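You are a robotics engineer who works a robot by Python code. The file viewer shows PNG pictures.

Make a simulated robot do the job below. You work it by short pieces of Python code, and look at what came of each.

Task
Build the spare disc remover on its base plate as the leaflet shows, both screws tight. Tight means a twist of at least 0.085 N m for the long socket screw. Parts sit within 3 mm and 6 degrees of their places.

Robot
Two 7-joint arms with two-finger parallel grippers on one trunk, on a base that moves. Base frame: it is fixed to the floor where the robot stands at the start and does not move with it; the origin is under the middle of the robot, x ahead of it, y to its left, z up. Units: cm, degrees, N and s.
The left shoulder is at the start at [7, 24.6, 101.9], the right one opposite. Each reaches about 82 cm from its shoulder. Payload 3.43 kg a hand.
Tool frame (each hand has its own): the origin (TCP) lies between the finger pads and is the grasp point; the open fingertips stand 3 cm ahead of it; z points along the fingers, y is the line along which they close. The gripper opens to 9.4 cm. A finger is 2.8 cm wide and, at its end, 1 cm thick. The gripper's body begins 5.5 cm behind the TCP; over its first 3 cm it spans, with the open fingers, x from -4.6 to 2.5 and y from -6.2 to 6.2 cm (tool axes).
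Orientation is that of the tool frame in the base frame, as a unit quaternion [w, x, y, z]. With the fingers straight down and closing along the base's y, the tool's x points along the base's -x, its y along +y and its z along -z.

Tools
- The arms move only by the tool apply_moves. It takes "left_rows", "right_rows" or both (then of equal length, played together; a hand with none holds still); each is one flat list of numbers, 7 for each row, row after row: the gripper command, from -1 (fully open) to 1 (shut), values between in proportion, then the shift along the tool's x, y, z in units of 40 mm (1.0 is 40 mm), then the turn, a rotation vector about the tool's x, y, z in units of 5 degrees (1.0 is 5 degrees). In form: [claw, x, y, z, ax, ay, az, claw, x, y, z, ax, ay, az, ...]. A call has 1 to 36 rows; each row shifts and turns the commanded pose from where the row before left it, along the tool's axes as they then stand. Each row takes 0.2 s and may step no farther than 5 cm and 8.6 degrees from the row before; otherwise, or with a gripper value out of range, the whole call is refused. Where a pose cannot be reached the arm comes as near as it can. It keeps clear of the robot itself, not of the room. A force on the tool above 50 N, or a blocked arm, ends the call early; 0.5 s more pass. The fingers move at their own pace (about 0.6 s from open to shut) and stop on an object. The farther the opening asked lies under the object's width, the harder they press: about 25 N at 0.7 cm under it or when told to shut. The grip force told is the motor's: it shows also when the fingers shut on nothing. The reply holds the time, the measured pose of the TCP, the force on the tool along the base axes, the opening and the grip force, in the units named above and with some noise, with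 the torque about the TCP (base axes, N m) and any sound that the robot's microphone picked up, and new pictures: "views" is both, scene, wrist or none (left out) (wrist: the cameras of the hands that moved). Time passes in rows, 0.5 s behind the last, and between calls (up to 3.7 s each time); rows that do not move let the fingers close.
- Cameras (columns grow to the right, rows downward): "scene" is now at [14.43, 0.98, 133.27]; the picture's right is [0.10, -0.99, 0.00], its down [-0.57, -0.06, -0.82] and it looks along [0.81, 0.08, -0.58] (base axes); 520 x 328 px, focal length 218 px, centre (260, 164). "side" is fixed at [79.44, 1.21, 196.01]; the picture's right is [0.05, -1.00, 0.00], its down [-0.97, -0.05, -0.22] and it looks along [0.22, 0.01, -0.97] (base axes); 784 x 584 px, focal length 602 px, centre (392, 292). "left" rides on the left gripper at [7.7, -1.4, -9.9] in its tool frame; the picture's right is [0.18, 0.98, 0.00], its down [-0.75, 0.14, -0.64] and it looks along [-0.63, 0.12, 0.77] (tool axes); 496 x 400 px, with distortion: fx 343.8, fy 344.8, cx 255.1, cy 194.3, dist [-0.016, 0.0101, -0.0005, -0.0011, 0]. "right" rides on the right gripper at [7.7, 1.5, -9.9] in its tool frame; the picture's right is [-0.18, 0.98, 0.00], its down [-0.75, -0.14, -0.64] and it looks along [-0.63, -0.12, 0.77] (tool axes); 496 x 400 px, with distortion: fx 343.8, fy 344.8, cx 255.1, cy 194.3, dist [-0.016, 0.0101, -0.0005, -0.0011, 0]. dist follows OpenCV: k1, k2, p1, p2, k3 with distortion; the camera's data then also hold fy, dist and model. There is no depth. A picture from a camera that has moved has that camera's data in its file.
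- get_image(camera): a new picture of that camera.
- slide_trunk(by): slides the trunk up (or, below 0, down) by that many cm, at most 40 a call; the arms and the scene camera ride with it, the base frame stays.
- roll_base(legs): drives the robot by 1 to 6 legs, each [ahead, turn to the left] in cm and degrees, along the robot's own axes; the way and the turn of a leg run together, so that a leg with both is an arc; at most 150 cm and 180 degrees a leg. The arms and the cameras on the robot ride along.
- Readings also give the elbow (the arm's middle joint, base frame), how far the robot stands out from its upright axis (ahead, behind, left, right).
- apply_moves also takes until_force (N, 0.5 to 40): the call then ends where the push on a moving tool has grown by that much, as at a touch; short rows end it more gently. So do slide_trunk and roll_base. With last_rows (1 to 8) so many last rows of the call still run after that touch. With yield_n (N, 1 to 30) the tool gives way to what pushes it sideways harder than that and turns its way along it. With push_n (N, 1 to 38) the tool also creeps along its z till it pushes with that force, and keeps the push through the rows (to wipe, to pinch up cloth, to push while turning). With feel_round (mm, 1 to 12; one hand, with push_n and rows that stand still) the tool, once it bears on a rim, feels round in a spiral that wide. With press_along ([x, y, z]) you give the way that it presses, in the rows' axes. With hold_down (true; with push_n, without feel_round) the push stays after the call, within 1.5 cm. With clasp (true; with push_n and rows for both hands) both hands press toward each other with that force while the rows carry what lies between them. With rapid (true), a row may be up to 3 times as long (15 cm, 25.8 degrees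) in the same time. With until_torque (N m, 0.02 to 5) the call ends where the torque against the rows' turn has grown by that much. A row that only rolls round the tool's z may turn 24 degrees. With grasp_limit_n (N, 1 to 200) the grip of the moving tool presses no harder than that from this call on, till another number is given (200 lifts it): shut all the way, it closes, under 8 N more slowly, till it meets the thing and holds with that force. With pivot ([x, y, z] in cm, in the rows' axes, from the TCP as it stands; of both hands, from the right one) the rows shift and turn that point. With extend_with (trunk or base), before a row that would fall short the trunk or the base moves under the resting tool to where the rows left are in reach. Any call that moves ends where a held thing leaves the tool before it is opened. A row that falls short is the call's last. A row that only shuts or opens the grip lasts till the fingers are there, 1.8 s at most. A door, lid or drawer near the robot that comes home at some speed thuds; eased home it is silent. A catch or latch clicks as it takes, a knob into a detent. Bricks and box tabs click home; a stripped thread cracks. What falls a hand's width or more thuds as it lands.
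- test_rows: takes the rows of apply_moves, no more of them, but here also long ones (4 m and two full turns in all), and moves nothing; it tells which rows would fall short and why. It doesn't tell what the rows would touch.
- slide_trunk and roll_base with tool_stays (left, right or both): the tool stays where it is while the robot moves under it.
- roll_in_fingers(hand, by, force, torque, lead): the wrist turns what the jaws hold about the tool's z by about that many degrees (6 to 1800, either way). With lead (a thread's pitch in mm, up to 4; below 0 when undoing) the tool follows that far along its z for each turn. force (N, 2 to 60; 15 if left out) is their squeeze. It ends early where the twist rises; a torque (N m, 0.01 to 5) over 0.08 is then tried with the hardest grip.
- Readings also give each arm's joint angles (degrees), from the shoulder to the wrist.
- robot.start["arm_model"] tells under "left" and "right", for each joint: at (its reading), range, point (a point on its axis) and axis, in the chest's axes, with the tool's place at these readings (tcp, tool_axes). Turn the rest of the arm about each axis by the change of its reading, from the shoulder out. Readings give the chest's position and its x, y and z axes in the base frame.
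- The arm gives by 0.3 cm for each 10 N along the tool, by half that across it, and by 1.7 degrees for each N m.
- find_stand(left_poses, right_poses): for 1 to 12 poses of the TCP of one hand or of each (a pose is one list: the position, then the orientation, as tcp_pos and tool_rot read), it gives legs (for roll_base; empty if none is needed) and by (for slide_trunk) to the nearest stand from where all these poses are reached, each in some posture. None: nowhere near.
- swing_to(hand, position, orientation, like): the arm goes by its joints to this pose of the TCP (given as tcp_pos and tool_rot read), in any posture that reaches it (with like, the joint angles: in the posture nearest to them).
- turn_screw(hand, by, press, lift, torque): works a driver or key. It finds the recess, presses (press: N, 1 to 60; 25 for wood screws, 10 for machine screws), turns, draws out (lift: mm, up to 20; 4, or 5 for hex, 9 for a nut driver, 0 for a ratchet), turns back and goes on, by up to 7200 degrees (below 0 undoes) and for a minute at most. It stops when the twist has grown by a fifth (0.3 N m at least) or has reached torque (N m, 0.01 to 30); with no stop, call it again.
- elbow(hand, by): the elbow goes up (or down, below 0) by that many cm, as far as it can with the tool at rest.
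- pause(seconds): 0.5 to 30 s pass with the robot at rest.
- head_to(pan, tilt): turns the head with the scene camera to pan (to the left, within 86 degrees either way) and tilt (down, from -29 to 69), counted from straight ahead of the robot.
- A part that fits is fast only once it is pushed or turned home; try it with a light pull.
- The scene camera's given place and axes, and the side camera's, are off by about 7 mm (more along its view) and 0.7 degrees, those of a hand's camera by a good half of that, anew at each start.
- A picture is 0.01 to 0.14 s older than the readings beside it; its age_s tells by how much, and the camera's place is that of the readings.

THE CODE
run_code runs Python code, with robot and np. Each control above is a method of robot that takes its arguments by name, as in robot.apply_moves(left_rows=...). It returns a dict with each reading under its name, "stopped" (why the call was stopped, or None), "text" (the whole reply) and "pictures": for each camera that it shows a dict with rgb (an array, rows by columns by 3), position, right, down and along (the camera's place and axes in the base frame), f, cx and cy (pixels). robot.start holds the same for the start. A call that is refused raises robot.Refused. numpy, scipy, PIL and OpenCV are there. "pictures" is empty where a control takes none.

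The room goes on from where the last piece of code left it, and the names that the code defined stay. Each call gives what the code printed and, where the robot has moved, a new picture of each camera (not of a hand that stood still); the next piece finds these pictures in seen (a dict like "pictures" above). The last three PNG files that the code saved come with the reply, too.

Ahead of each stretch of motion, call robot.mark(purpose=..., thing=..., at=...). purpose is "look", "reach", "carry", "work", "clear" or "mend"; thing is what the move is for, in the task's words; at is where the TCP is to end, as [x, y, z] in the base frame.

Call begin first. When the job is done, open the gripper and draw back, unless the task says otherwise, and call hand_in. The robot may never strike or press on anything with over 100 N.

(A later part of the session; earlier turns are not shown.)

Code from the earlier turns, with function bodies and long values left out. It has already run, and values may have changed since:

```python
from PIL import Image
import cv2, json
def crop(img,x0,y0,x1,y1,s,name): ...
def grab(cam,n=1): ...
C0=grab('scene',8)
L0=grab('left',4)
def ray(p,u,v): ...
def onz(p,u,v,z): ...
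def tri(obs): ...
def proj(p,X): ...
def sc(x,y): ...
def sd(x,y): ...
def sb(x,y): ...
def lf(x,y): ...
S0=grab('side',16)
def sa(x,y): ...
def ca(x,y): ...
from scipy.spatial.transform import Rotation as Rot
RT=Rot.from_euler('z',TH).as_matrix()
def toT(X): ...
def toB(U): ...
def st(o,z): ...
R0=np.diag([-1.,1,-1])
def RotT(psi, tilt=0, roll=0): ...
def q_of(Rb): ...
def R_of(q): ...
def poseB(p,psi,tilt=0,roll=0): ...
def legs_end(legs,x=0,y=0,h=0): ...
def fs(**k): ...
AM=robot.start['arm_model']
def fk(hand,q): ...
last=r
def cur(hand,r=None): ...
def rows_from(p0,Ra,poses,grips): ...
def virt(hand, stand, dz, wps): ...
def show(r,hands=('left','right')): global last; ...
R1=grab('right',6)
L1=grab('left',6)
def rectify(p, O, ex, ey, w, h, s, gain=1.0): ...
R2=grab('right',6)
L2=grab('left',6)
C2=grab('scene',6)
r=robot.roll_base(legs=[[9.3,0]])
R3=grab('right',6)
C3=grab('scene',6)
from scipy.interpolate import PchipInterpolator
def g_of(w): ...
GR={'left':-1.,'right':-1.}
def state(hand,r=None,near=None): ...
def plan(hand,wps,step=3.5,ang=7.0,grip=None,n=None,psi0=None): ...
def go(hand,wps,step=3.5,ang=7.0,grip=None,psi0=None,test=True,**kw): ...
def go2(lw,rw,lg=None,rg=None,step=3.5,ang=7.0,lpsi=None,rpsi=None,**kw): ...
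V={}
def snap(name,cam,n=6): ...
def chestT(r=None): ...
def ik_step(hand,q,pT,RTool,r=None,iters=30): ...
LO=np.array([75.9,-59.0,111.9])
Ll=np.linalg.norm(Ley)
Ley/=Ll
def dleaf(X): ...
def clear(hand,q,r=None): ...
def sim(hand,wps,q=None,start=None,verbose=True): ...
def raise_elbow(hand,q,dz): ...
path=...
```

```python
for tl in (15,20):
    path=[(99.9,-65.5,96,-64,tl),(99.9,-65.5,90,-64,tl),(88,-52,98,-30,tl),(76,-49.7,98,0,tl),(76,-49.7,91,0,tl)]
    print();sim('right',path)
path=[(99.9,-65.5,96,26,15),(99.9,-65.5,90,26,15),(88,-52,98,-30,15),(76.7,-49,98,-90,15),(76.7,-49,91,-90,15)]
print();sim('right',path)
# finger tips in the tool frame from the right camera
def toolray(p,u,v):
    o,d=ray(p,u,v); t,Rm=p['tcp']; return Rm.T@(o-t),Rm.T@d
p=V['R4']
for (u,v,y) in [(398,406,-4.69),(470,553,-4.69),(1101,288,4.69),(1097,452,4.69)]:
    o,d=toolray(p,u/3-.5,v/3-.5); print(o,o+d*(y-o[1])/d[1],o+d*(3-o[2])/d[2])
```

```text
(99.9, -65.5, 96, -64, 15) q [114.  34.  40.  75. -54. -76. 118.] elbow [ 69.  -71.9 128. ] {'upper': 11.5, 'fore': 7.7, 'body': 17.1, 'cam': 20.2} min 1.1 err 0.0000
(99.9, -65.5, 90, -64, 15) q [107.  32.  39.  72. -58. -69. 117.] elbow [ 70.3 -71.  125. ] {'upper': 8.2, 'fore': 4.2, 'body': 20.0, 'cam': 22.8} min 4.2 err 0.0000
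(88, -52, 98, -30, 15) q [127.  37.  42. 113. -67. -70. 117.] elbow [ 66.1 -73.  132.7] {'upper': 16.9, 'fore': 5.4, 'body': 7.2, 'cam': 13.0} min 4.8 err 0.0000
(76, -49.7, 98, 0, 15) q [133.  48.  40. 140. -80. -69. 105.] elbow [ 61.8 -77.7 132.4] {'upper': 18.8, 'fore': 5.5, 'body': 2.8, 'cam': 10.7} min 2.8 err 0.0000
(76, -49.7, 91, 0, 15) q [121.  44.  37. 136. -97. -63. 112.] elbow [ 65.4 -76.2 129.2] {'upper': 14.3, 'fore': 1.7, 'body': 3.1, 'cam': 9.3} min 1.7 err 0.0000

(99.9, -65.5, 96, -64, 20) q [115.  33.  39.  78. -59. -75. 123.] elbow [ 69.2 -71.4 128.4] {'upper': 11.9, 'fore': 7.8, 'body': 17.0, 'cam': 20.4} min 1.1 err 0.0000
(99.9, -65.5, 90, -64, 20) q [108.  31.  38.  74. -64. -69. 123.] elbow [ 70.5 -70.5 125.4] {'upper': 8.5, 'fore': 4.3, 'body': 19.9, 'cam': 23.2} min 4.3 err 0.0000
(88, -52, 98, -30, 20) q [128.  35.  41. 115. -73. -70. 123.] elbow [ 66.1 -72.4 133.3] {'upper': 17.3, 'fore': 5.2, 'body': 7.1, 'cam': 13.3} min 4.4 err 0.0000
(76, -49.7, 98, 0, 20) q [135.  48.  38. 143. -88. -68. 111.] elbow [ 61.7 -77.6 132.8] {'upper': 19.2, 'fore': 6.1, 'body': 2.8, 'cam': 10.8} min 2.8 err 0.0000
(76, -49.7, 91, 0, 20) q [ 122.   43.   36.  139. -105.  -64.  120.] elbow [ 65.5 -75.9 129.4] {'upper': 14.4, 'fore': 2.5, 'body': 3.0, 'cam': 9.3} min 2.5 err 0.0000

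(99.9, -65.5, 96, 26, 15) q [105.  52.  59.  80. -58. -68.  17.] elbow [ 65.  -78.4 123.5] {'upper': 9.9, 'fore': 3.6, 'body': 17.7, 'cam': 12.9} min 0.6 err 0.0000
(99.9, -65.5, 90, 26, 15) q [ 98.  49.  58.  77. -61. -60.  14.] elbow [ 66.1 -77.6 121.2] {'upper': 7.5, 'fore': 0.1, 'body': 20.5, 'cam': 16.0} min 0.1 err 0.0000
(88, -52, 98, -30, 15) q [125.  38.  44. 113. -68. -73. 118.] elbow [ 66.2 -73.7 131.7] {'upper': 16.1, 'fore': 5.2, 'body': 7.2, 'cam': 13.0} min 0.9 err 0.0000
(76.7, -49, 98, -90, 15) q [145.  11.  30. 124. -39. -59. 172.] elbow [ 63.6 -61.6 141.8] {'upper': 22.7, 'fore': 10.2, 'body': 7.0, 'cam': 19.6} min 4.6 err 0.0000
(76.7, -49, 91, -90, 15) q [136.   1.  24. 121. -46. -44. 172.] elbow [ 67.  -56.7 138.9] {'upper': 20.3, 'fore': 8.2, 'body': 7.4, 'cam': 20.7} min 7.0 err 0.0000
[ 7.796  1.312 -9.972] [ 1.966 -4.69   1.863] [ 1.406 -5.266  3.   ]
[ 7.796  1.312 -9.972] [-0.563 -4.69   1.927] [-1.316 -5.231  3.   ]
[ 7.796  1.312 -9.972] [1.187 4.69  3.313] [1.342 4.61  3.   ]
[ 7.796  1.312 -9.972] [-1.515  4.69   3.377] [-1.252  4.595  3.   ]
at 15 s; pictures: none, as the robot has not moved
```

```python
def camtool(p,hand):
    t,Rm=cur(hand); return Rm.T@(np.array(p['position'])-t), Rm.T@np.array([p['right'],p['down'],p['along']]).T
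print(V['R4']['position'],seen['right']['position'],grab('right')['position'])
r=robot.pause(seconds=0.5); show(r)
np.set_printoptions(precision=4)
for h in('left','right'):
    p=grab(h); print(p['position'],*camtool(p,h))
    c,Rc=chestT(); pf,Rf,_,_=fk(h,r[h+'_joint angles']); print('fk',Rc@pf+c)
for h in('left','right'):
    p=robot.start['pictures'][h]; t,Rm=cur(h,robot.start); print(Rm.T@(p['position']-t))
np.set_printoptions(precision=3)
print(r['text'])
```

```text
[ 81.71  -2.63 112.83] [ 81.71  -2.63 112.83] [ 81.71  -2.63 112.83]
t 15.7 stopped: None
  left T [ 92.342  -7.104 121.38 ] psi 0.7 z [ 0.  0. -1.] F [-0.308  0.442 -0.5  ] M [0.014 0.003 0.01 ] w 9.39 g 0.0
     q [155.1, 8.9, 8.6, 78.7, 15.8, -92.9, 34.5] elbow [ 59.351  -3.942 144.75 ]
  right T [ 74.675 -48.406 102.89 ] psi 0.3 z [-0.001 -0.002 -1.   ] F [-0.578 -0.697  0.2  ] M [-0.005 -0.008  0.02 ] w 9.38 g 0.1
     q [133.5, 48.2, 50.4, 132.0, -48.1, -81.9, 94.5] elbow [ 62.063 -77.606 133.   ]
  extra {'left_mean force': [-0.16, -0.06, -0.29], 'right_mean force': [0.11, 0.27, 0.34]}
[ 75.42  39.34 131.22] [ 7.7225 -1.3325 -9.84  ] [[ 0.1848 -0.7536 -0.6308]
 [ 0.9828  0.1419  0.1182]
 [ 0.0004 -0.6418  0.7669]]
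fk [ 92.3532  -6.9949 121.2949]
[ 81.74  -2.65 112.84] [ 7.8096  1.337  -9.9481] [[-0.1866 -0.7532 -0.6308]
 [ 0.9825 -0.1424 -0.1204]
 [ 0.0008 -0.6422  0.7666]]
fk [ 74.7068 -48.4653 102.8155]
[ 7.7673 -1.2557 -9.897 ]
[  7.74     1.6    -10.0123]
time_s: 15.7
left_tcp_pos: [81.08, 44.76, 121.38]
left_tool_rot: [0.0, -0.292, 0.956, 0.0]
left_force: [-0.5, 0.2, -0.5]
left_mean force: [-0.16, -0.06, -0.29]
left_torque: [0.01, 0.01, 0.01]
left_gripper_width: 9.39
left_grip_force: 0.0
left_joint angles: [155.1, 8.9, 8.6, 78.7, 15.8, -92.9, 34.5]
left_elbow: [51.77, 29.29, 144.75]
right_tcp_pos: [88.99, 0.54, 102.89]
right_tool_rot: [0.0, -0.289, 0.957, -0.001]
right_force: [-0.1, -0.9, 0.2]
right_mean force: [0.11, 0.27, 0.34]
right_torque: [0.0, -0.01, 0.02]
right_gripper_width: 9.38
right_grip_force: 0.1
right_joint angles: [133.5, 48.2, 50.4, 132.0, -48.1, -81.9, 94.5]
right_elbow: [94.48, -30.79, 133.0]
trunk travel left (down, up): [-77.9, 6.1]
robot x, y, heading: [49.28, -6.7, 34.1]
stands out: [60.7, 27.2, 34.4, 52.3]
chest position: [49.71, -6.85, 119.78]
chest axes: [[0.8293, 0.5588, -0.0002], [-0.5588, 0.8293, 0.0001], [0.0002, 0.0, 1.0]]
head pan, tilt: [6.0, 68.7]
at 16 s; pictures: scene, side
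```

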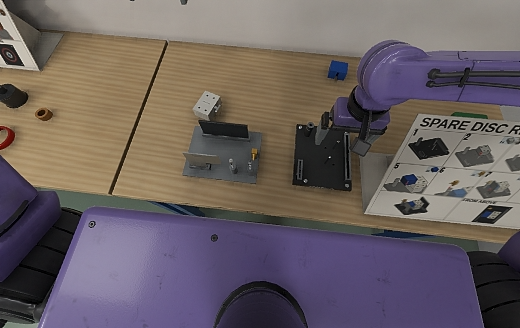

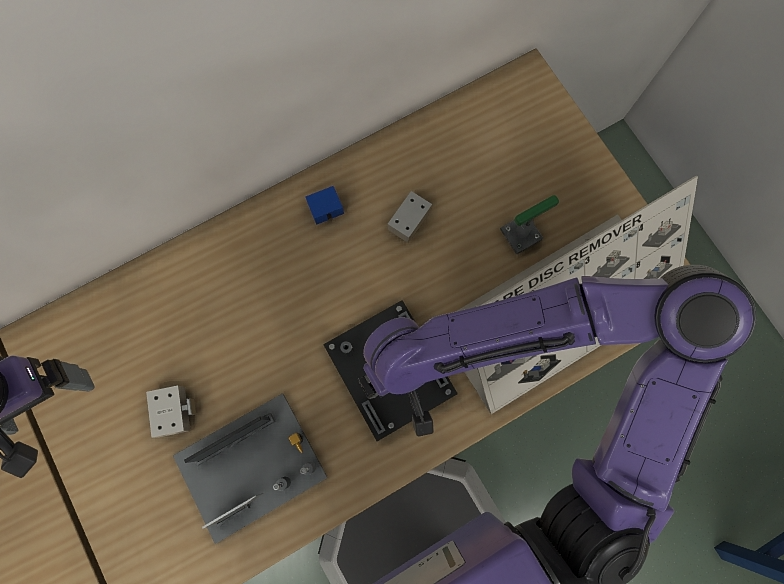

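```python
def mount(hand):
    s=1 if hand=='right' else -1; a=np.radians(10.62)*s; b=np.radians(39.94)
    rt=np.array([-np.sin(a),np.cos(a),0]); al=np.array([-np.cos(a)*np.sin(b),-np.sin(a)*np.sin(b),np.cos(b)])
    return np.array([7.74,1.45*s,-9.9]),np.array([rt,np.cross(al,rt),al]).T
def camR(p): return Rot.from_matrix(np.array([p['right'],p['down'],p['along']]).T).as_matrix()
def tcp_of(p,hand):
    t,Rm=mount(hand); Rt=camR(p)@Rm.T
    return np.array(p['position'])-Rt@t,Rt
cur_read=cur
_cc={}
def cur(hand,r=None):
    if r is not None and r is not last: return cur_read(hand,r)
    if _cc.get(hand,(None,))[0] is not last:
        _cc[hand]=(last,tcp_of(robot.get_image(camera=hand)['pictures'][hand],hand))
    return _cc[hand][1]
def show(r,hands=('left','right')):
    global last
    last=r
    print('t',r.get('time_s'),'stopped:',r['stopped'],'chest z',r['chest position'][2])
    for h in hands:
        print(' ',h,'cam-pose',state(h),'read',toT(r[h+'_tcp_pos']),'F',toT(r[h+'_force']),'M',toT(r[h+'_torque']),'w',r[h+'_gripper_width'],'g',r[h+'_grip_force'])
        print('     q',r[h+'_joint angles'],'elbow',toT(r[h+'_elbow']),{k:float(v) for k,v in clear(h,r[h+'_joint angles'])[0].items()})
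    known=set(robot.start.keys())
    ex={k:v for k,v in r.items() if k not in known}
    if ex: print('  extra',ex)
def at(P,psi,tilt=0,d=0,roll=0):
    off=np.array([0,0,d],float) if np.isscalar(d) else np.array(d,float)
    return tuple(np.array(P,float)-RotT(psi,tilt,roll)@off)+(psi,tilt,roll)
path=[(87,-51.5,100.5,-25,6),at((99.9,-65.5,94.5),-64.4,15,2.5)]
sim('right',path)
go('right',path,grip=g_of(7.0))
snap('R5','right'); crop(V['R5']['rgb'],0,0,496,300,3,'a.png')
```

```text
(87, -51.5, 100.5, -25, 6) q [127.  40.  47. 110. -54. -77. 104.] elbow [ 65.3 -74.5 132.1] {'upper': 16.8, 'fore': 7.4, 'body': 6.1, 'cam': 11.4} min 3.4 err 0.0000
(np.float64(99.62041994773166), np.float64(-64.91647141668359), np.float64(96.91481456572266), -64.4, 15, 0) q [116.  33.  39.  77. -52. -76. 119.] elbow [ 68.9 -71.6 128.8] {'upper': 12.3, 'fore': 8.5, 'body': 16.6, 'cam': 19.8} min 6.6 err 0.0000
t 18.6 stopped: None chest z 119.97
  right cam-pose [ 99.72  -64.914  96.864 -64.491  14.879  -0.181] read [ 99.658 -64.997  96.85 ] F [ 0.115 -0.554  0.4  ] M [0.022 0.033 0.02 ] w 7.0 g 0.1
     q [115.7, 33.0, 38.6, 76.0, -52.2, -75.9, 118.7] elbow [ 68.963 -71.491 128.82 ] {'upper': 12.3, 'fore': 8.5, 'body': 16.7, 'cam': 19.9}
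  extra {"right joints allow a turn about the tool's z of": [110.0, -300.0]}
at 19 s; pictures: scene, right, side, a.png
```

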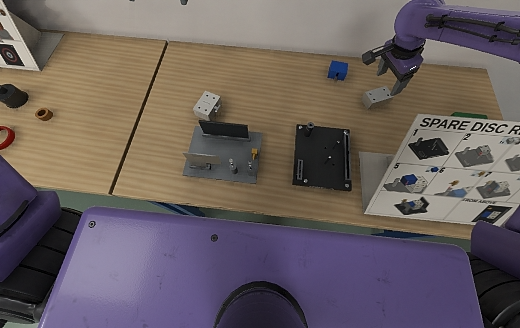

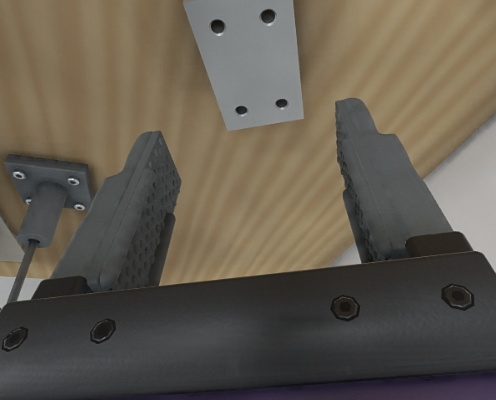

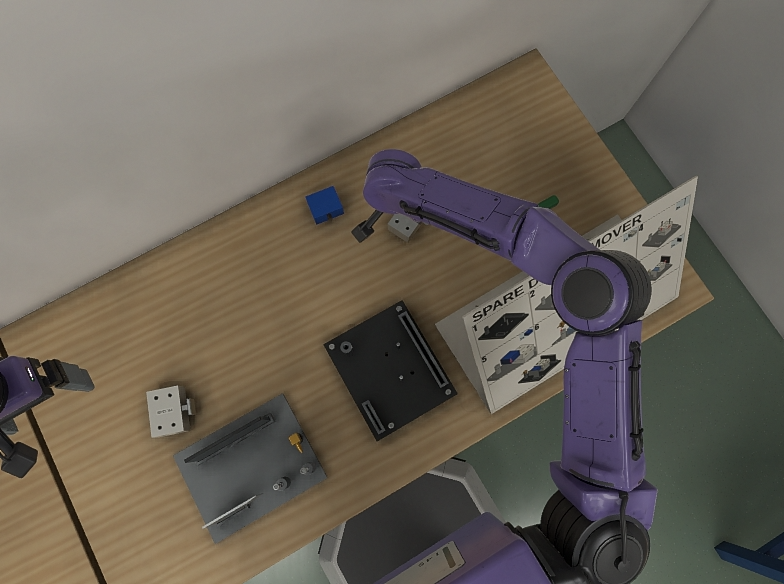

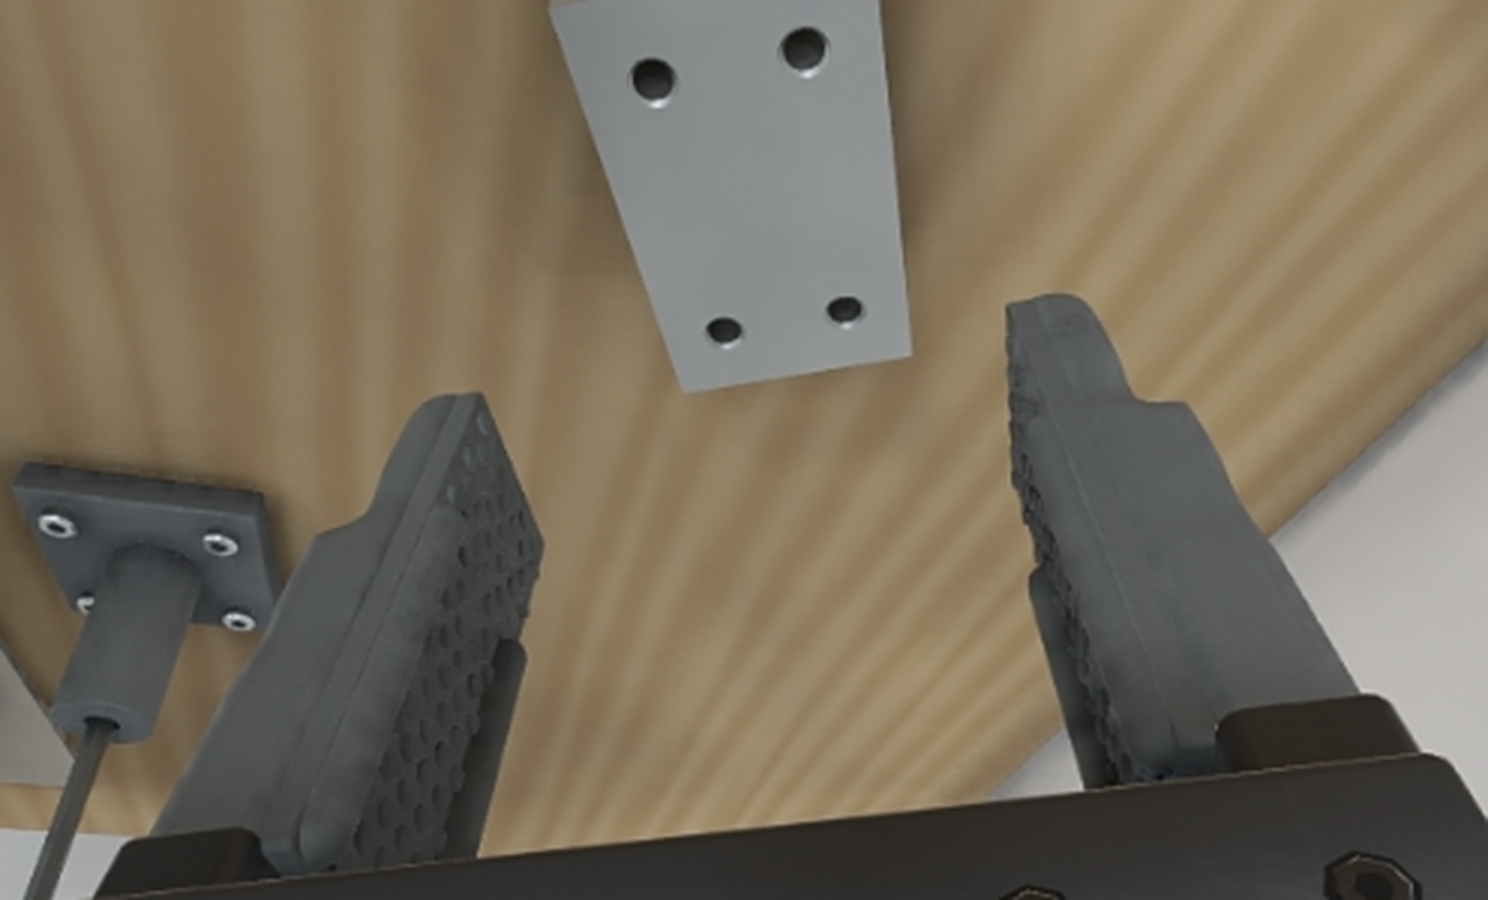

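```python
from scipy.optimize import least_squares
from scipy.ndimage import map_coordinates, gaussian_filter1d
from PIL import ImageDraw
CAL={c:np.zeros(6) for c in('left','right','side','scene')}
VN={}
def corr(name,cal=None,vn=None):
    p=V[name] if isinstance(name,str) else name
    c=(CAL[p['cam']] if cal is None else cal)
    n=(VN.get(name,np.zeros(6)) if isinstance(name,str) else np.zeros(6)) if vn is None else vn
    if '_R' not in p: p['_R']=camR(p)
    c=c+n; Rm=p['_R']; q=dict(p); q['position']=np.array(p['position'])+Rm@c[:3]
    R2_=Rm@cv2.Rodrigues(np.radians(c[3:]))[0]; q['right'],q['down'],q['along']=R2_.T; return q
def pT(p,X): return proj(p,toB(X))
def zT(p,u,v,z): return toT(onz(p,u,v,z))
def samp(p,uv):
    im=p['f32']; return np.stack([map_coordinates(im[...,k],[uv[...,1],uv[...,0]],order=1,mode='nearest') for k in range(3)],-1)
def edge_pts(p,a,b,hw=4,t0=0.1,t1=0.9,n=None,pol=0):
    a=np.array(a,float);b=np.array(b,float);L=np.linalg.norm(b-a);d=(b-a)/L;nn=np.array([-d[1],d[0]])
    n=n or max(6,int(L*(t1-t0))); t=np.linspace(t0,t1,n); s=np.arange(-hw-1.5,hw+1.51,0.1)
    c=a+t[:,None]*(b-a); H_,W_=p['rgb'].shape[:2]; ok=(c[:,0]>3)&(c[:,0]<W_-4)&(c[:,1]>3)&(c[:,1]<H_-4); c=c[ok]
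    I=samp(p,c[:,None,:]+s[None,:,None]*nn); I=gaussian_filter1d(I,1,axis=0,mode='nearest')
    D=gaussian_filter1d(I,6,axis=1,order=1)
    G=np.linalg.norm(D,axis=2) if pol==0 else pol*D.sum(2)
    G[:,:15]=-1e9;G[:,-15:]=-1e9
    return c+s[G.argmax(1)][:,None]*nn
def fit_line(P):
    w=np.ones(len(P))
    for i in range(12):
        m=(P*w[:,None]).sum(0)/w.sum(); n=np.linalg.svd((P-m)*np.sqrt(w)[:,None])[2][1]; r=(P-m)@n; w=1/(1+(r/0.3)**2)
    return np.r_[n,-n@m]
def isect(l1,l2): x=np.cross(l1,l2); return x[:2]/x[2]
def meas_poly(p,uv,hw=3,rng=None):
    uv=np.array(uv,float);n=len(uv)
    for h in (hw,1.2):
        ls=[fit_line(edge_pts(p,uv[i],uv[(i+1)%n],h,*((rng or {}).get(i,(0.12,0.88))))) for i in range(n)]
        uv=np.array([isect(ls[i-1],ls[i]) for i in range(n)])
    return uv
def meas_circle(p,C,rad,pol,uv=None,arc=(0,360),hw=0.4,fixr=False):
    # pol=+1: brighter outside ; returns pixel of centre, centre, radius
    C=np.array(C,float)
    if uv is not None: C=zT(p,*uv,C[2])
    an=np.radians(np.linspace(arc[0],arc[1],48,endpoint=False)); dv=np.stack([np.cos(an),np.sin(an),0*an],1)
    for it in range(3):
        s=rad*np.linspace(1-hw*1.5,1+hw*1.5,61); X=C+s[None,:,None]*dv[:,None,:]
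        I=samp(p,pT(p,X.reshape(-1,3)).reshape(48,61,2)); D=gaussian_filter1d(I,3,axis=1,order=1)
        G=np.linalg.norm(D,axis=2) if pol==0 else pol*D.sum(2); G[:,:10]=-1e9;G[:,-10:]=-1e9
        E=C[:2]+s[G.argmax(1)][:,None]*dv[:,:2]; w=np.sqrt(np.clip(G.max(1),0,None)/G.max())
        o=least_squares(lambda x:w*(np.linalg.norm(E-x[:2],axis=1)-(rad if fixr else x[2])),np.r_[C[:2],rad],loss='cauchy',f_scale=0.02)
        C=np.r_[o.x[:2],C[2]]; rad=rad if fixr else o.x[2]; hw=max(hw*0.7,0.2)
    return pT(p,C)[0],C,rad
def overlay(p,pts_=(),lines=(),box=None,s=3,name='a.png',gain=1.0):
    H_,W_=p['rgb'].shape[:2]; x0,y0,x1,y1=box or (0,0,W_,H_)
    im=Image.fromarray(np.clip(p['rgb'][y0:y1,x0:x1]*float(gain),0,255).astype(np.uint8)).resize((int((x1-x0)*s),int((y1-y0)*s)),Image.BICUBIC); d=ImageDraw.Draw(im)
    f=lambda q:((q[0]+.5-x0)*s,(q[1]+.5-y0)*s)
    for q in pts_:
        x,y=f(q); d.line([x-4,y,x+4,y],fill=(255,0,0)); d.line([x,y-4,x,y+4],fill=(255,0,0))
    for L in lines: d.line([f(q) for q in L],fill=(0,255,0))
    if name: im.save(name)
    return im
def circ(C,r,n=40):
    a=np.linspace(0,2*np.pi,n); return np.array(C)+r*np.stack([np.cos(a),np.sin(a),0*a],1)
LM={};OBS={}
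def sheet(items,name='a.png',half=9,s=9,cols=9):
    rows=(len(items)+cols-1)//cols; w=2*half*s; im=Image.new('RGB',(cols*w,rows*w))
    for i,(vn,ln) in enumerate(items):
        u,v=OBS[(vn,ln)][:2]; M=np.float32([[1/s,0,u-half+.5/s],[0,1/s,v-half+.5/s]])
        t=cv2.warpAffine(V[vn]['rgb'],M,(w,w),flags=cv2.INTER_CUBIC|cv2.WARP_INVERSE_MAP); t=Image.fromarray(np.clip(t*1.3,0,255).astype(np.uint8)); d=ImageDraw.Draw(t)
        d.line([w/2-5,w/2,w/2+5,w/2],fill=(255,0,0));d.line([w/2,w/2-5,w/2,w/2+5],fill=(255,0,0));d.text((2,2),vn+' '+ln,fill=(255,255,0)); im.paste(t,((i%cols)*w,(i//cols)*w))
    im.save(name)
def addc(vn,ln,rad,pol,uv=None,sig=0.25,**k):
    q,C,rr=meas_circle(corr(vn),LM[ln],rad,pol,uv,**k); OBS[(vn,ln)]=(*q,sig); print(vn,ln,C,round(rr,3))
def addp(vn,names,uv=None,hw=3,sig=0.25,rng=None,skip=()):
    p=corr(vn); uv=pT(p,[LM[n] for n in names]) if uv is None else uv
    for n,q in zip(names,meas_poly(p,uv,hw,rng)):
        if n not in skip: OBS[(vn,n)]=(*q,sig)
LM.update(sp0=[103.8,-68.15,88.5],sp1=[99.44,-70.16,88.5],sp2=[96,-63.02,88.5],sp3=[100.36,-60.96,88.5],
 pinN=[74.1,-48.44,91.5],pinF=[79.25,-50.86,91.5],post=[83.33,-42.74,92.4],bBL=[85.63,-40.47,86.85],bBR=[85.5,-54.6,86.85],hN=[74.1,-50.85,86.6],hF=[79.3,-48.47,86.6],
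 bl0=[112.84,-50.1,88.6],bl1=[112.14,-55.75,88.6],bl2=[107.4,-55.1,88.6],bl3=[108.17,-49.5,88.6],
 cy0=[94.62,-8.48,88.8],cy1=[92.85,-13.77,88.8],cy2=[85.18,-11.23,88.8],cy3=[87.05,-6.0,88.8],
 sh0=[102.04,-67.29,88.5],sh1=[99.94,-68.34,88.5],sh2=[97.72,-63.68,88.5],sh3=[99.86,-62.67,88.5],
 ch0=[92.83,-9.57,88.8],ch1=[92.0,-11.85,88.8],ch2=[87.1,-10.19,88.8],ch3=[87.89,-7.92,88.8])
t3=lambda x,y:(x/3-.5,y/3-.5)
SP=['sp0','sp1','sp2','sp3'];CY=['cy0','cy1','cy2','cy3']
addp('S0',SP,hw=1.5); addp('S0',CY,hw=1.5)
addp('R5',SP,[t3(912,356),t3(685,394),t3(549,10),t3(874,-55)],skip=('sp3',),rng={2:(0.01,0.2)}) if False else None
p=V['R5']
l0=fit_line(edge_pts(p,t3(912,356),t3(685,394),2));l1=fit_line(edge_pts(p,t3(685,394),t3(549,10),2));l3=fit_line(edge_pts(p,t3(880,0),t3(912,356),2))
OBS[('R5','sp0')]=(*isect(l0,l3),.25);OBS[('R5','sp1')]=(*isect(l0,l1),.25);OBS[('R5','sp2')]=(*t3(549,10),.5)
addp('R3',SP,[(187,166),(168,149),(201,126),(218,146)],hw=2)
addp('R2',SP,[(201,203),(185,188),(215,169),(230,185)],hw=2)
for ln,rad,pol,a,b,c,d in [('pinN',.2,-1,sd(1085,389)[1:],(275,41),None,t3(741,201)),('pinF',.2,-1,sd(1073,258)[1:],(263,80),(252,13),t3(686,432)),
    ('post',.9,-1,sd(864,268)[1:],(321,98),(315,35),t3(1038,535)),('bBL',.45,-1,sd(806,266)[1:],None,(327,38),t3(1079,476)),('bBR',.45,-1,sd(1075,115)[1:],(246,108),(235,54),None)]:
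    for vn,uv in zip(('S0','R2','R3','R4'),(a,b,c,d)):
        if uv is not None: addc(vn,ln,rad,pol,uv)
for ln,a,d in [('hN',sd(1129,371)[1:],t3(651,147)),('hF',sd(1026,298)[1:],t3(783,325))]:
    addc('S0',ln,.3,1,a);addc('R4',ln,.3,1,d)
for i,uv in enumerate([t3(845,312),t3(724,332),t3(654,82),t3(804,51)]):
    addc('S0','sh%d'%i,.3,1,sig=.4); OBS[('R5','sh%d'%i)]=(*uv,.4)
sheet(list(OBS.keys()))
```

```text
S0 pinN [ 74.093 -48.419  91.5  ] 0.285
R2 pinN [ 74.16  -48.688  91.5  ] 0.281
R4 pinN [ 74.229 -49.002  91.5  ] 0.29
S0 pinF [ 79.297 -50.872  91.5  ] 0.286
R2 pinF [ 79.312 -51.12   91.5  ] 0.272
R3 pinF [ 79.334 -51.177  91.5  ] 0.284
R4 pinF [ 79.391 -51.407  91.5  ] 0.293
S0 post [ 83.264 -42.757  92.4  ] 1.006
R2 post [ 83.295 -42.977  92.4  ] 1.0
R3 post [ 83.365 -43.069  92.4  ] 0.996
R4 post [ 83.132 -43.299  92.4  ] 0.81
S0 bBL [ 85.535 -40.543  86.85 ] 0.483
R3 bBL [ 85.627 -40.815  86.85 ] 0.483
R4 bBL [ 85.76  -41.005  86.85 ] 0.494
S0 bBR [ 85.454 -54.711  86.85 ] 0.515
R2 bBR [ 85.543 -54.963  86.85 ] 0.47
R3 bBR [ 85.54  -55.009  86.85 ] 0.503
S0 hN [ 74.057 -50.86   86.6  ] 0.28
R4 hN [ 74.234 -51.351  86.6  ] 0.33
S0 hF [ 79.225 -48.461  86.6  ] 0.247
R4 hF [ 79.413 -49.002  86.6  ] 0.313
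S0 sh0 [102.007 -67.298  88.5  ] 0.257
S0 sh1 [ 99.915 -68.325  88.5  ] 0.298
S0 sh2 [ 97.687 -63.726  88.5  ] 0.29
S0 sh3 [ 99.856 -62.671  88.5  ] 0.309
at 19 s; pictures: a.png
```

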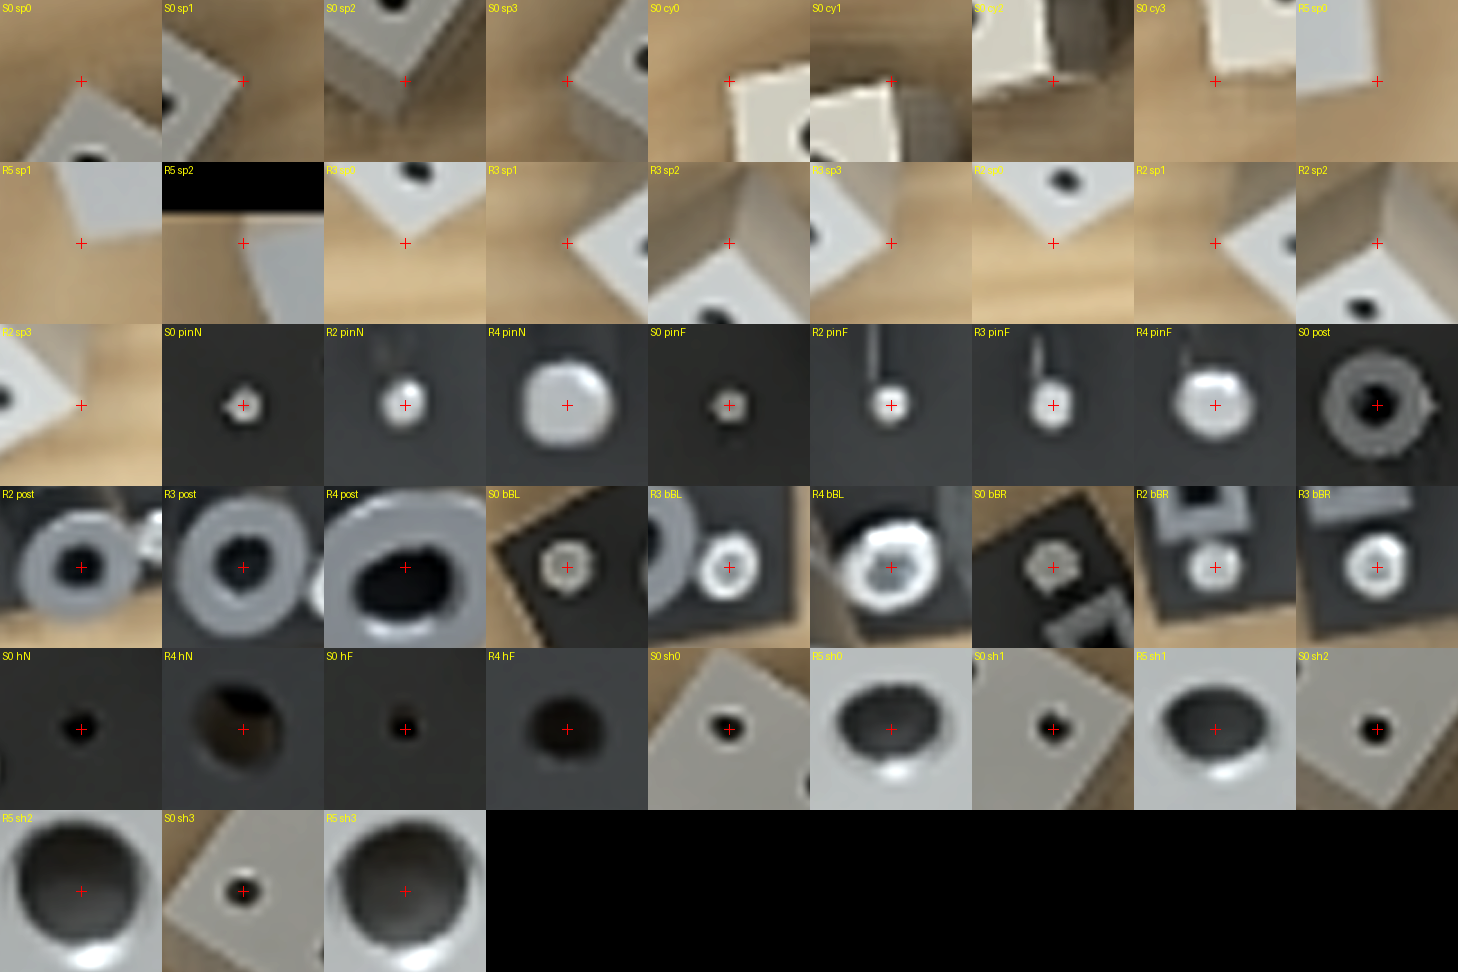

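```python
addc('R4','post',1.0,0,t3(1038,535),hw=0.12)
BL=['bl0','bl1','bl2','bl3']
addp('S0',BL,hw=1.5,sig=.4)
addp('R3',BL,[(286,190),(257,192),(256,173),(286,171)],hw=2,sig=.4)
addp('R2',BL,[(292,223),(264,223.5),(264,207),(292.5,206.5)],hw=2,sig=.4)
addp('L1',SP,pT(corr('L1'),[LM[n] for n in SP])+(np.array([305,163])-pT(corr('L1'),LM['sp0'])),hw=2,sig=.3)
addp('L2',CY,[(227,97),(188,77),(217,12),(259,36)],hw=2,sig=.3)
for i,uv in enumerate([(221.5,81.5),(204,72.5),(221.5,33.5),(240,44)]):
    addc('L2','ch%d'%i,.33,1,uv); addc('S0','ch%d'%i,.33,1)
LM.update(kb0=st(sb(1091,292),86.3),kb1=st(sb(1233,331),86.3),kb2=st(sb(1142,382),86.3))
LM['kb3']=LM['kb0']+LM['kb1']-LM['kb2']
for vn,ln,uv in [('S0','kb0',sb(1091,292)[1:]),('S0','kb1',sb(1233,331)[1:]),('S0','kb2',sb(1142,382)[1:]),('R5','kb0',t3(220,544)),('R5','kb2',t3(57,525)),('R5','kb3',t3(238,621))]:
    OBS[(vn,ln)]=(*uv,.5)
addc('R3','kb0',.45,-1,(90,98),sig=.4);addc('R3','kb2',.45,-1,(78,76),sig=.4);addc('R3','kb1',.45,-1,(56,80),sig=.4)
LM.update(rFL=[66,-6.9,85.8],rBL=[82.8,-6.9,85.8],rBR=[82.8,-28.8,85.8],rFR=[65.9,-28.75,85.8],scr1=[68.97,-21.97,94.4],scr2=[68.84,-26.9,94.4],pBL=[86.68,-39.37,86.6],pBR=[86.57,-56.1,86.6],pFR=[66.75,-55.93,86.6],pFL=[66.82,-39.35,86.6])
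addp('S0',['rFL','rBL','rBR','rFR'],hw=1.5,sig=.3);addp('S0',['pBL','pBR','pFR','pFL'],hw=1.5,sig=.3)
OBS[('L0','rBL')]=(*lf(1003,595)[1:],.7);OBS[('L0','rFL')]=(*lf(829,90)[1:],.7);OBS[('L0','scr1')]=(*lf(214,671)[1:],.4);OBS[('S0','scr1')]=(*sd(584,828)[1:],.3);OBS[('S0','scr2')]=(*sd(692,764)[1:],.3)
OBS[('L0','ch3')]=(*lf(1031,791)[1:],.4);OBS[('L0','ch2')]=(*lf(949,797)[1:],.4)
OBS[('R4','pBR')]=(*t3(592,568),.5);OBS[('R4','sp2')]=(*t3(483,817),.5)
# finger tip corners: (cam,u,v,xsign,ysign,opening)
FT=[('right',*t3(398,406),1,-1,9.38),('right',*t3(470,553),-1,-1,9.38),('right',*t3(1101,288),1,1,9.38),('right',*t3(481,392),1,-1,7.0),('right',*t3(543,543),-1,-1,7.0),('right',*t3(1007,303),1,1,7.0)]
ZG=[SP+['sh0','sh1','sh2','sh3'],CY+['ch0','ch1','ch2','ch3'],BL,['pinN','pinF'],['hN','hF','pBL','pBR','pFR','pFL'],['bBL','bBR'],['kb0','kb1','kb2','kb3'],['rFL','rBL','rBR','rFR'],['scr1','scr2']]
FP=np.array([1.35,0.15,3.0])
EXTRA=[]
def ba(verbose=True,vs=(0.03,0.04)):
    global FP
    lms=sorted({l for v,l in OBS}); views=sorted({v for v,l in OBS if V[v]['cam']!='side'}); cams=['left','right','side','scene']
    byv={}
    for (v,l),o in OBS.items(): byv.setdefault(v,[]).append((lms.index(l),o))
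    x0=np.r_[np.concatenate([CAL[c] for c in cams]),np.concatenate([VN.get(v,np.zeros(6)) for v in views]),np.concatenate([LM[l] for l in lms]),FP]
    L0_=np.array([LM[l] for l in lms],float)
    def un(x): return dict(zip(cams,x[:24].reshape(4,6))),dict(zip(views,x[24:24+6*len(views)].reshape(-1,6))),x[24+6*len(views):-3].reshape(-1,3),x[-3:]
    def res(x,rep=False):
        cal,vn,L,fp=un(x);R=[]
        for v,lst in byv.items():
            p=corr(v,cal[V[v]['cam']],vn.get(v,np.zeros(6))); o=np.array([a[1] for a in lst]); e=pT(p,L[[a[0] for a in lst]])-o[:,:2]; R.append((e/o[:,2:3]).ravel())
            if rep: print(v,'rms %.2f'%np.sqrt((e**2).mean()),'vn',vn.get(v),[(lms[a[0]],np.round(ee,1).tolist()) for a,ee in zip(lst,e) if np.abs(ee).max()>2.5*a[1][2]])
        for c,u,v,sx,sy,w in FT:
            t,Rm=mount(c); p=dict(V['R4'] if c=='right' else V['L0']); p['position']=t;p['_R']=Rm
            e=proj(corr(p,cal[c]),[sx*fp[0],sy*(w/2+fp[1]),fp[2]])[0]-[u,v]; R.append(e/1.0)
        for c in cams: R.append(cal[c]/(np.array([.3,.3,.4,.35,.35,.35]) if c in('left','right') else np.array([.6,.6,.9,.6,.6,.6])))
        for v in views: R.append(vn[v]/np.array([vs[0]]*3+[vs[1]]*3)/(3 if v in('R2','R3','L1','L2') else 1))
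        for g in ZG:
            z=np.array([L[lms.index(l),2] for l in g if l in lms]); R.append((z-z.mean())/0.01)
        for f in EXTRA: R.append(np.atleast_1d(f(lambda n:L[lms.index(n)])))
        R.append((fp-[1.35,0.15,3.0])/[.1,.15,.1]); R.append(((L-L0_)/5).ravel())
        return np.concatenate(R)
    o=least_squares(res,x0,loss='soft_l1',f_scale=2.0)
    cal,vn,L,FP=un(o.x); CAL.update(cal);VN.update(vn);LM.update(zip(lms,L))
    sd_=np.sqrt(np.diag(np.linalg.inv(o.jac.T@o.jac))); sc_,_,sl,_=un(sd_)
    res(o.x,True)
    for c in cams: print(c,cal[c],'+-',sc_[c])
    print('finger',FP)
    if verbose:
        for l,a,b in zip(lms,L,sl):
            if verbose is True or l in verbose: print(l,a,b)
ba()
```

```text
R4 post [ 83.352 -43.287  92.4  ] 0.997
L2 ch0 [92.624 -9.675 88.8  ] 0.239
S0 ch0 [92.807 -9.522 88.8  ] 0.322
L2 ch1 [ 91.909 -11.994  88.8  ] 0.235
S0 ch1 [ 91.996 -11.835  88.8  ] 0.3
L2 ch2 [ 86.933 -10.398  88.8  ] 0.276
S0 ch2 [ 87.069 -10.204  88.8  ] 0.289
L2 ch3 [87.692 -8.074 88.8  ] 0.256
S0 ch3 [87.852 -7.949 88.8  ] 0.29
R3 kb0 [ 88.588 -81.058  86.3  ] 0.41
R3 kb2 [ 84.563 -81.097  86.3  ] 0.435
R3 kb1 [ 84.564 -85.061  86.3  ] 0.431
S0 rms 0.51 vn None [('cy3', [0.2, 4.3])]
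R5 rms 0.11 vn [-0.004  0.008  0.    -0.009  0.002 -0.009] []
R3 rms 0.13 vn [-0.051 -0.012 -0.05  -0.032  0.012 -0.045] []
R2 rms 0.10 vn [-0.079 -0.002 -0.01  -0.007 -0.078 -0.084] []
R4 rms 0.19 vn [0.023 0.    0.009 0.006 0.006 0.015] []
L1 rms 0.09 vn [ 0.008 -0.013  0.017  0.027  0.     0.005] []
L2 rms 0.21 vn [-0.008 -0.006  0.082 -0.014 -0.008  0.039] []
L0 rms 0.33 vn [-0.003  0.    -0.008 -0.006  0.002  0.001] []
left [-0.423 -0.178  0.454 -0.407  0.089  0.557] +- [0.181 0.229 0.211 0.254 0.236 0.155]
right [ 0.185 -0.165  0.294 -0.318 -0.008 -0.326] +- [0.043 0.074 0.126 0.129 0.141 0.123]
side [ 0.035 -0.261  0.034  0.129  0.034 -0.218] +- [0.344 0.403 0.195 0.206 0.18  0.114]
scene [-0.  0.  0.  0.  0.  0.] +- [0.6 0.6 0.9 0.6 0.6 0.6]
finger [1.34  0.086 2.954]
bBL [ 85.902 -40.878  86.66 ] [0.088 0.071 0.176]
bBR [ 85.904 -55.095  86.661] [0.071 0.071 0.176]
bl0 [113.339 -50.334  88.44 ] [0.143 0.113 0.222]
bl1 [112.657 -56.072  88.44 ] [0.138 0.116 0.222]
bl2 [107.854 -55.464  88.44 ] [0.127 0.108 0.222]
bl3 [108.568 -49.701  88.44 ] [0.131 0.106 0.222]
ch0 [93.069 -9.791 88.557] [0.144 0.103 0.24 ]
ch1 [ 92.31  -12.097  88.557] [0.141 0.101 0.24 ]
ch2 [ 87.371 -10.475  88.558] [0.135 0.098 0.239]
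ch3 [88.142 -8.187 88.556] [0.138 0.101 0.24 ]
cy0 [94.927 -8.728 88.557] [0.148 0.107 0.24 ]
cy1 [ 93.193 -14.1    88.558] [0.142 0.102 0.24 ]
cy2 [ 85.34  -11.535  88.557] [0.132 0.099 0.24 ]
cy3 [86.486 -5.919 88.557] [0.145 0.105 0.24 ]
hF [ 79.645 -48.872  86.328] [0.078 0.061 0.179]
hN [ 74.474 -51.249  86.327] [0.067 0.06  0.179]
kb0 [ 89.059 -81.089  86.283] [0.06  0.099 0.14 ]
kb1 [ 85.07  -85.101  86.284] [0.076 0.11  0.14 ]
kb2 [ 85.036 -81.07   86.284] [0.064 0.098 0.14 ]
kb3 [ 89.013 -85.023  86.284] [0.074 0.148 0.14 ]
pBL [ 87.109 -39.722  86.327] [0.099 0.087 0.179]
pBR [ 87.078 -56.498  86.327] [0.086 0.08  0.179]
pFL [ 67.141 -39.701  86.327] [0.098 0.08  0.179]
pFR [ 67.106 -56.46   86.327] [0.084 0.081 0.179]
pinF [ 79.696 -51.279  91.107] [0.073 0.055 0.162]
pinN [ 74.48  -48.875  91.108] [0.069 0.051 0.163]
post [ 83.691 -43.086  91.933] [0.083 0.061 0.16 ]
rBL [83.015 -7.178 85.601] [0.15  0.11  0.263]
rBR [ 83.208 -28.977  85.602] [0.118 0.088 0.263]
rFL [66.195 -7.125 85.602] [0.138 0.109 0.263]
rFR [ 66.132 -29.292  85.602] [0.112 0.085 0.263]
scr1 [ 69.146 -22.258  94.105] [0.112 0.089 0.229]
scr2 [ 69.149 -27.215  94.105] [0.109 0.086 0.229]
sh0 [102.591 -67.675  88.347] [0.055 0.097 0.138]
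sh1 [100.422 -68.712  88.347] [0.05  0.097 0.138]
sh2 [ 98.174 -64.041  88.346] [0.048 0.084 0.138]
sh3 [100.325 -62.989  88.347] [0.052 0.084 0.138]
sp0 [104.317 -68.437  88.346] [0.055 0.096 0.138]
sp1 [ 99.968 -70.546  88.347] [0.046 0.095 0.138]
sp2 [ 96.47  -63.327  88.347] [0.047 0.08  0.138]
sp3 [100.811 -61.207  88.347] [0.058 0.087 0.138]
at 19 s; pictures: none, as the robot has not moved
```

```python
del OBS[('S0','cy3')], OBS[('L2','cy3')]
spc=np.mean([LM[n] for n in SP],0); print(spc)
g=at((spc[0],spc[1],87.4),-64.1,15,2.0)
go('right',[at((spc[0],spc[1],91),-64.1,15,2.0),g],step=2.0); print(np.array(g))
snap('R6','right')
overlay(V['R6'],lines=[pT(corr('R6'),[LM[n] for n in SP+['sp0']])],box=(0,0,496,300))
```

```text
[100.391 -65.879  88.347]
t 20.2 stopped: None chest z 119.91
  right cam-pose [100.095 -65.455  89.307 -64.081  15.11    0.122] read [ 99.964 -65.461  89.2  ] F [-0.311  0.802  0.7  ] M [ 0.011  0.017 -0.03 ] w 7.0 g 0.1
     q [106.0, 31.0, 38.4, 70.9, -57.6, -67.2, 116.6] elbow [ 70.299 -70.441 124.99 ] {'upper': 8.0, 'fore': 4.0, 'body': 20.4, 'cam': 23.2}
  extra {"right joints allow a turn about the tool's z of": [110.0, -290.0]}
[100.165 -65.414  89.332 -64.1    15.      0.   ]
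at 20 s; pictures: scene, right, side, a.png
```

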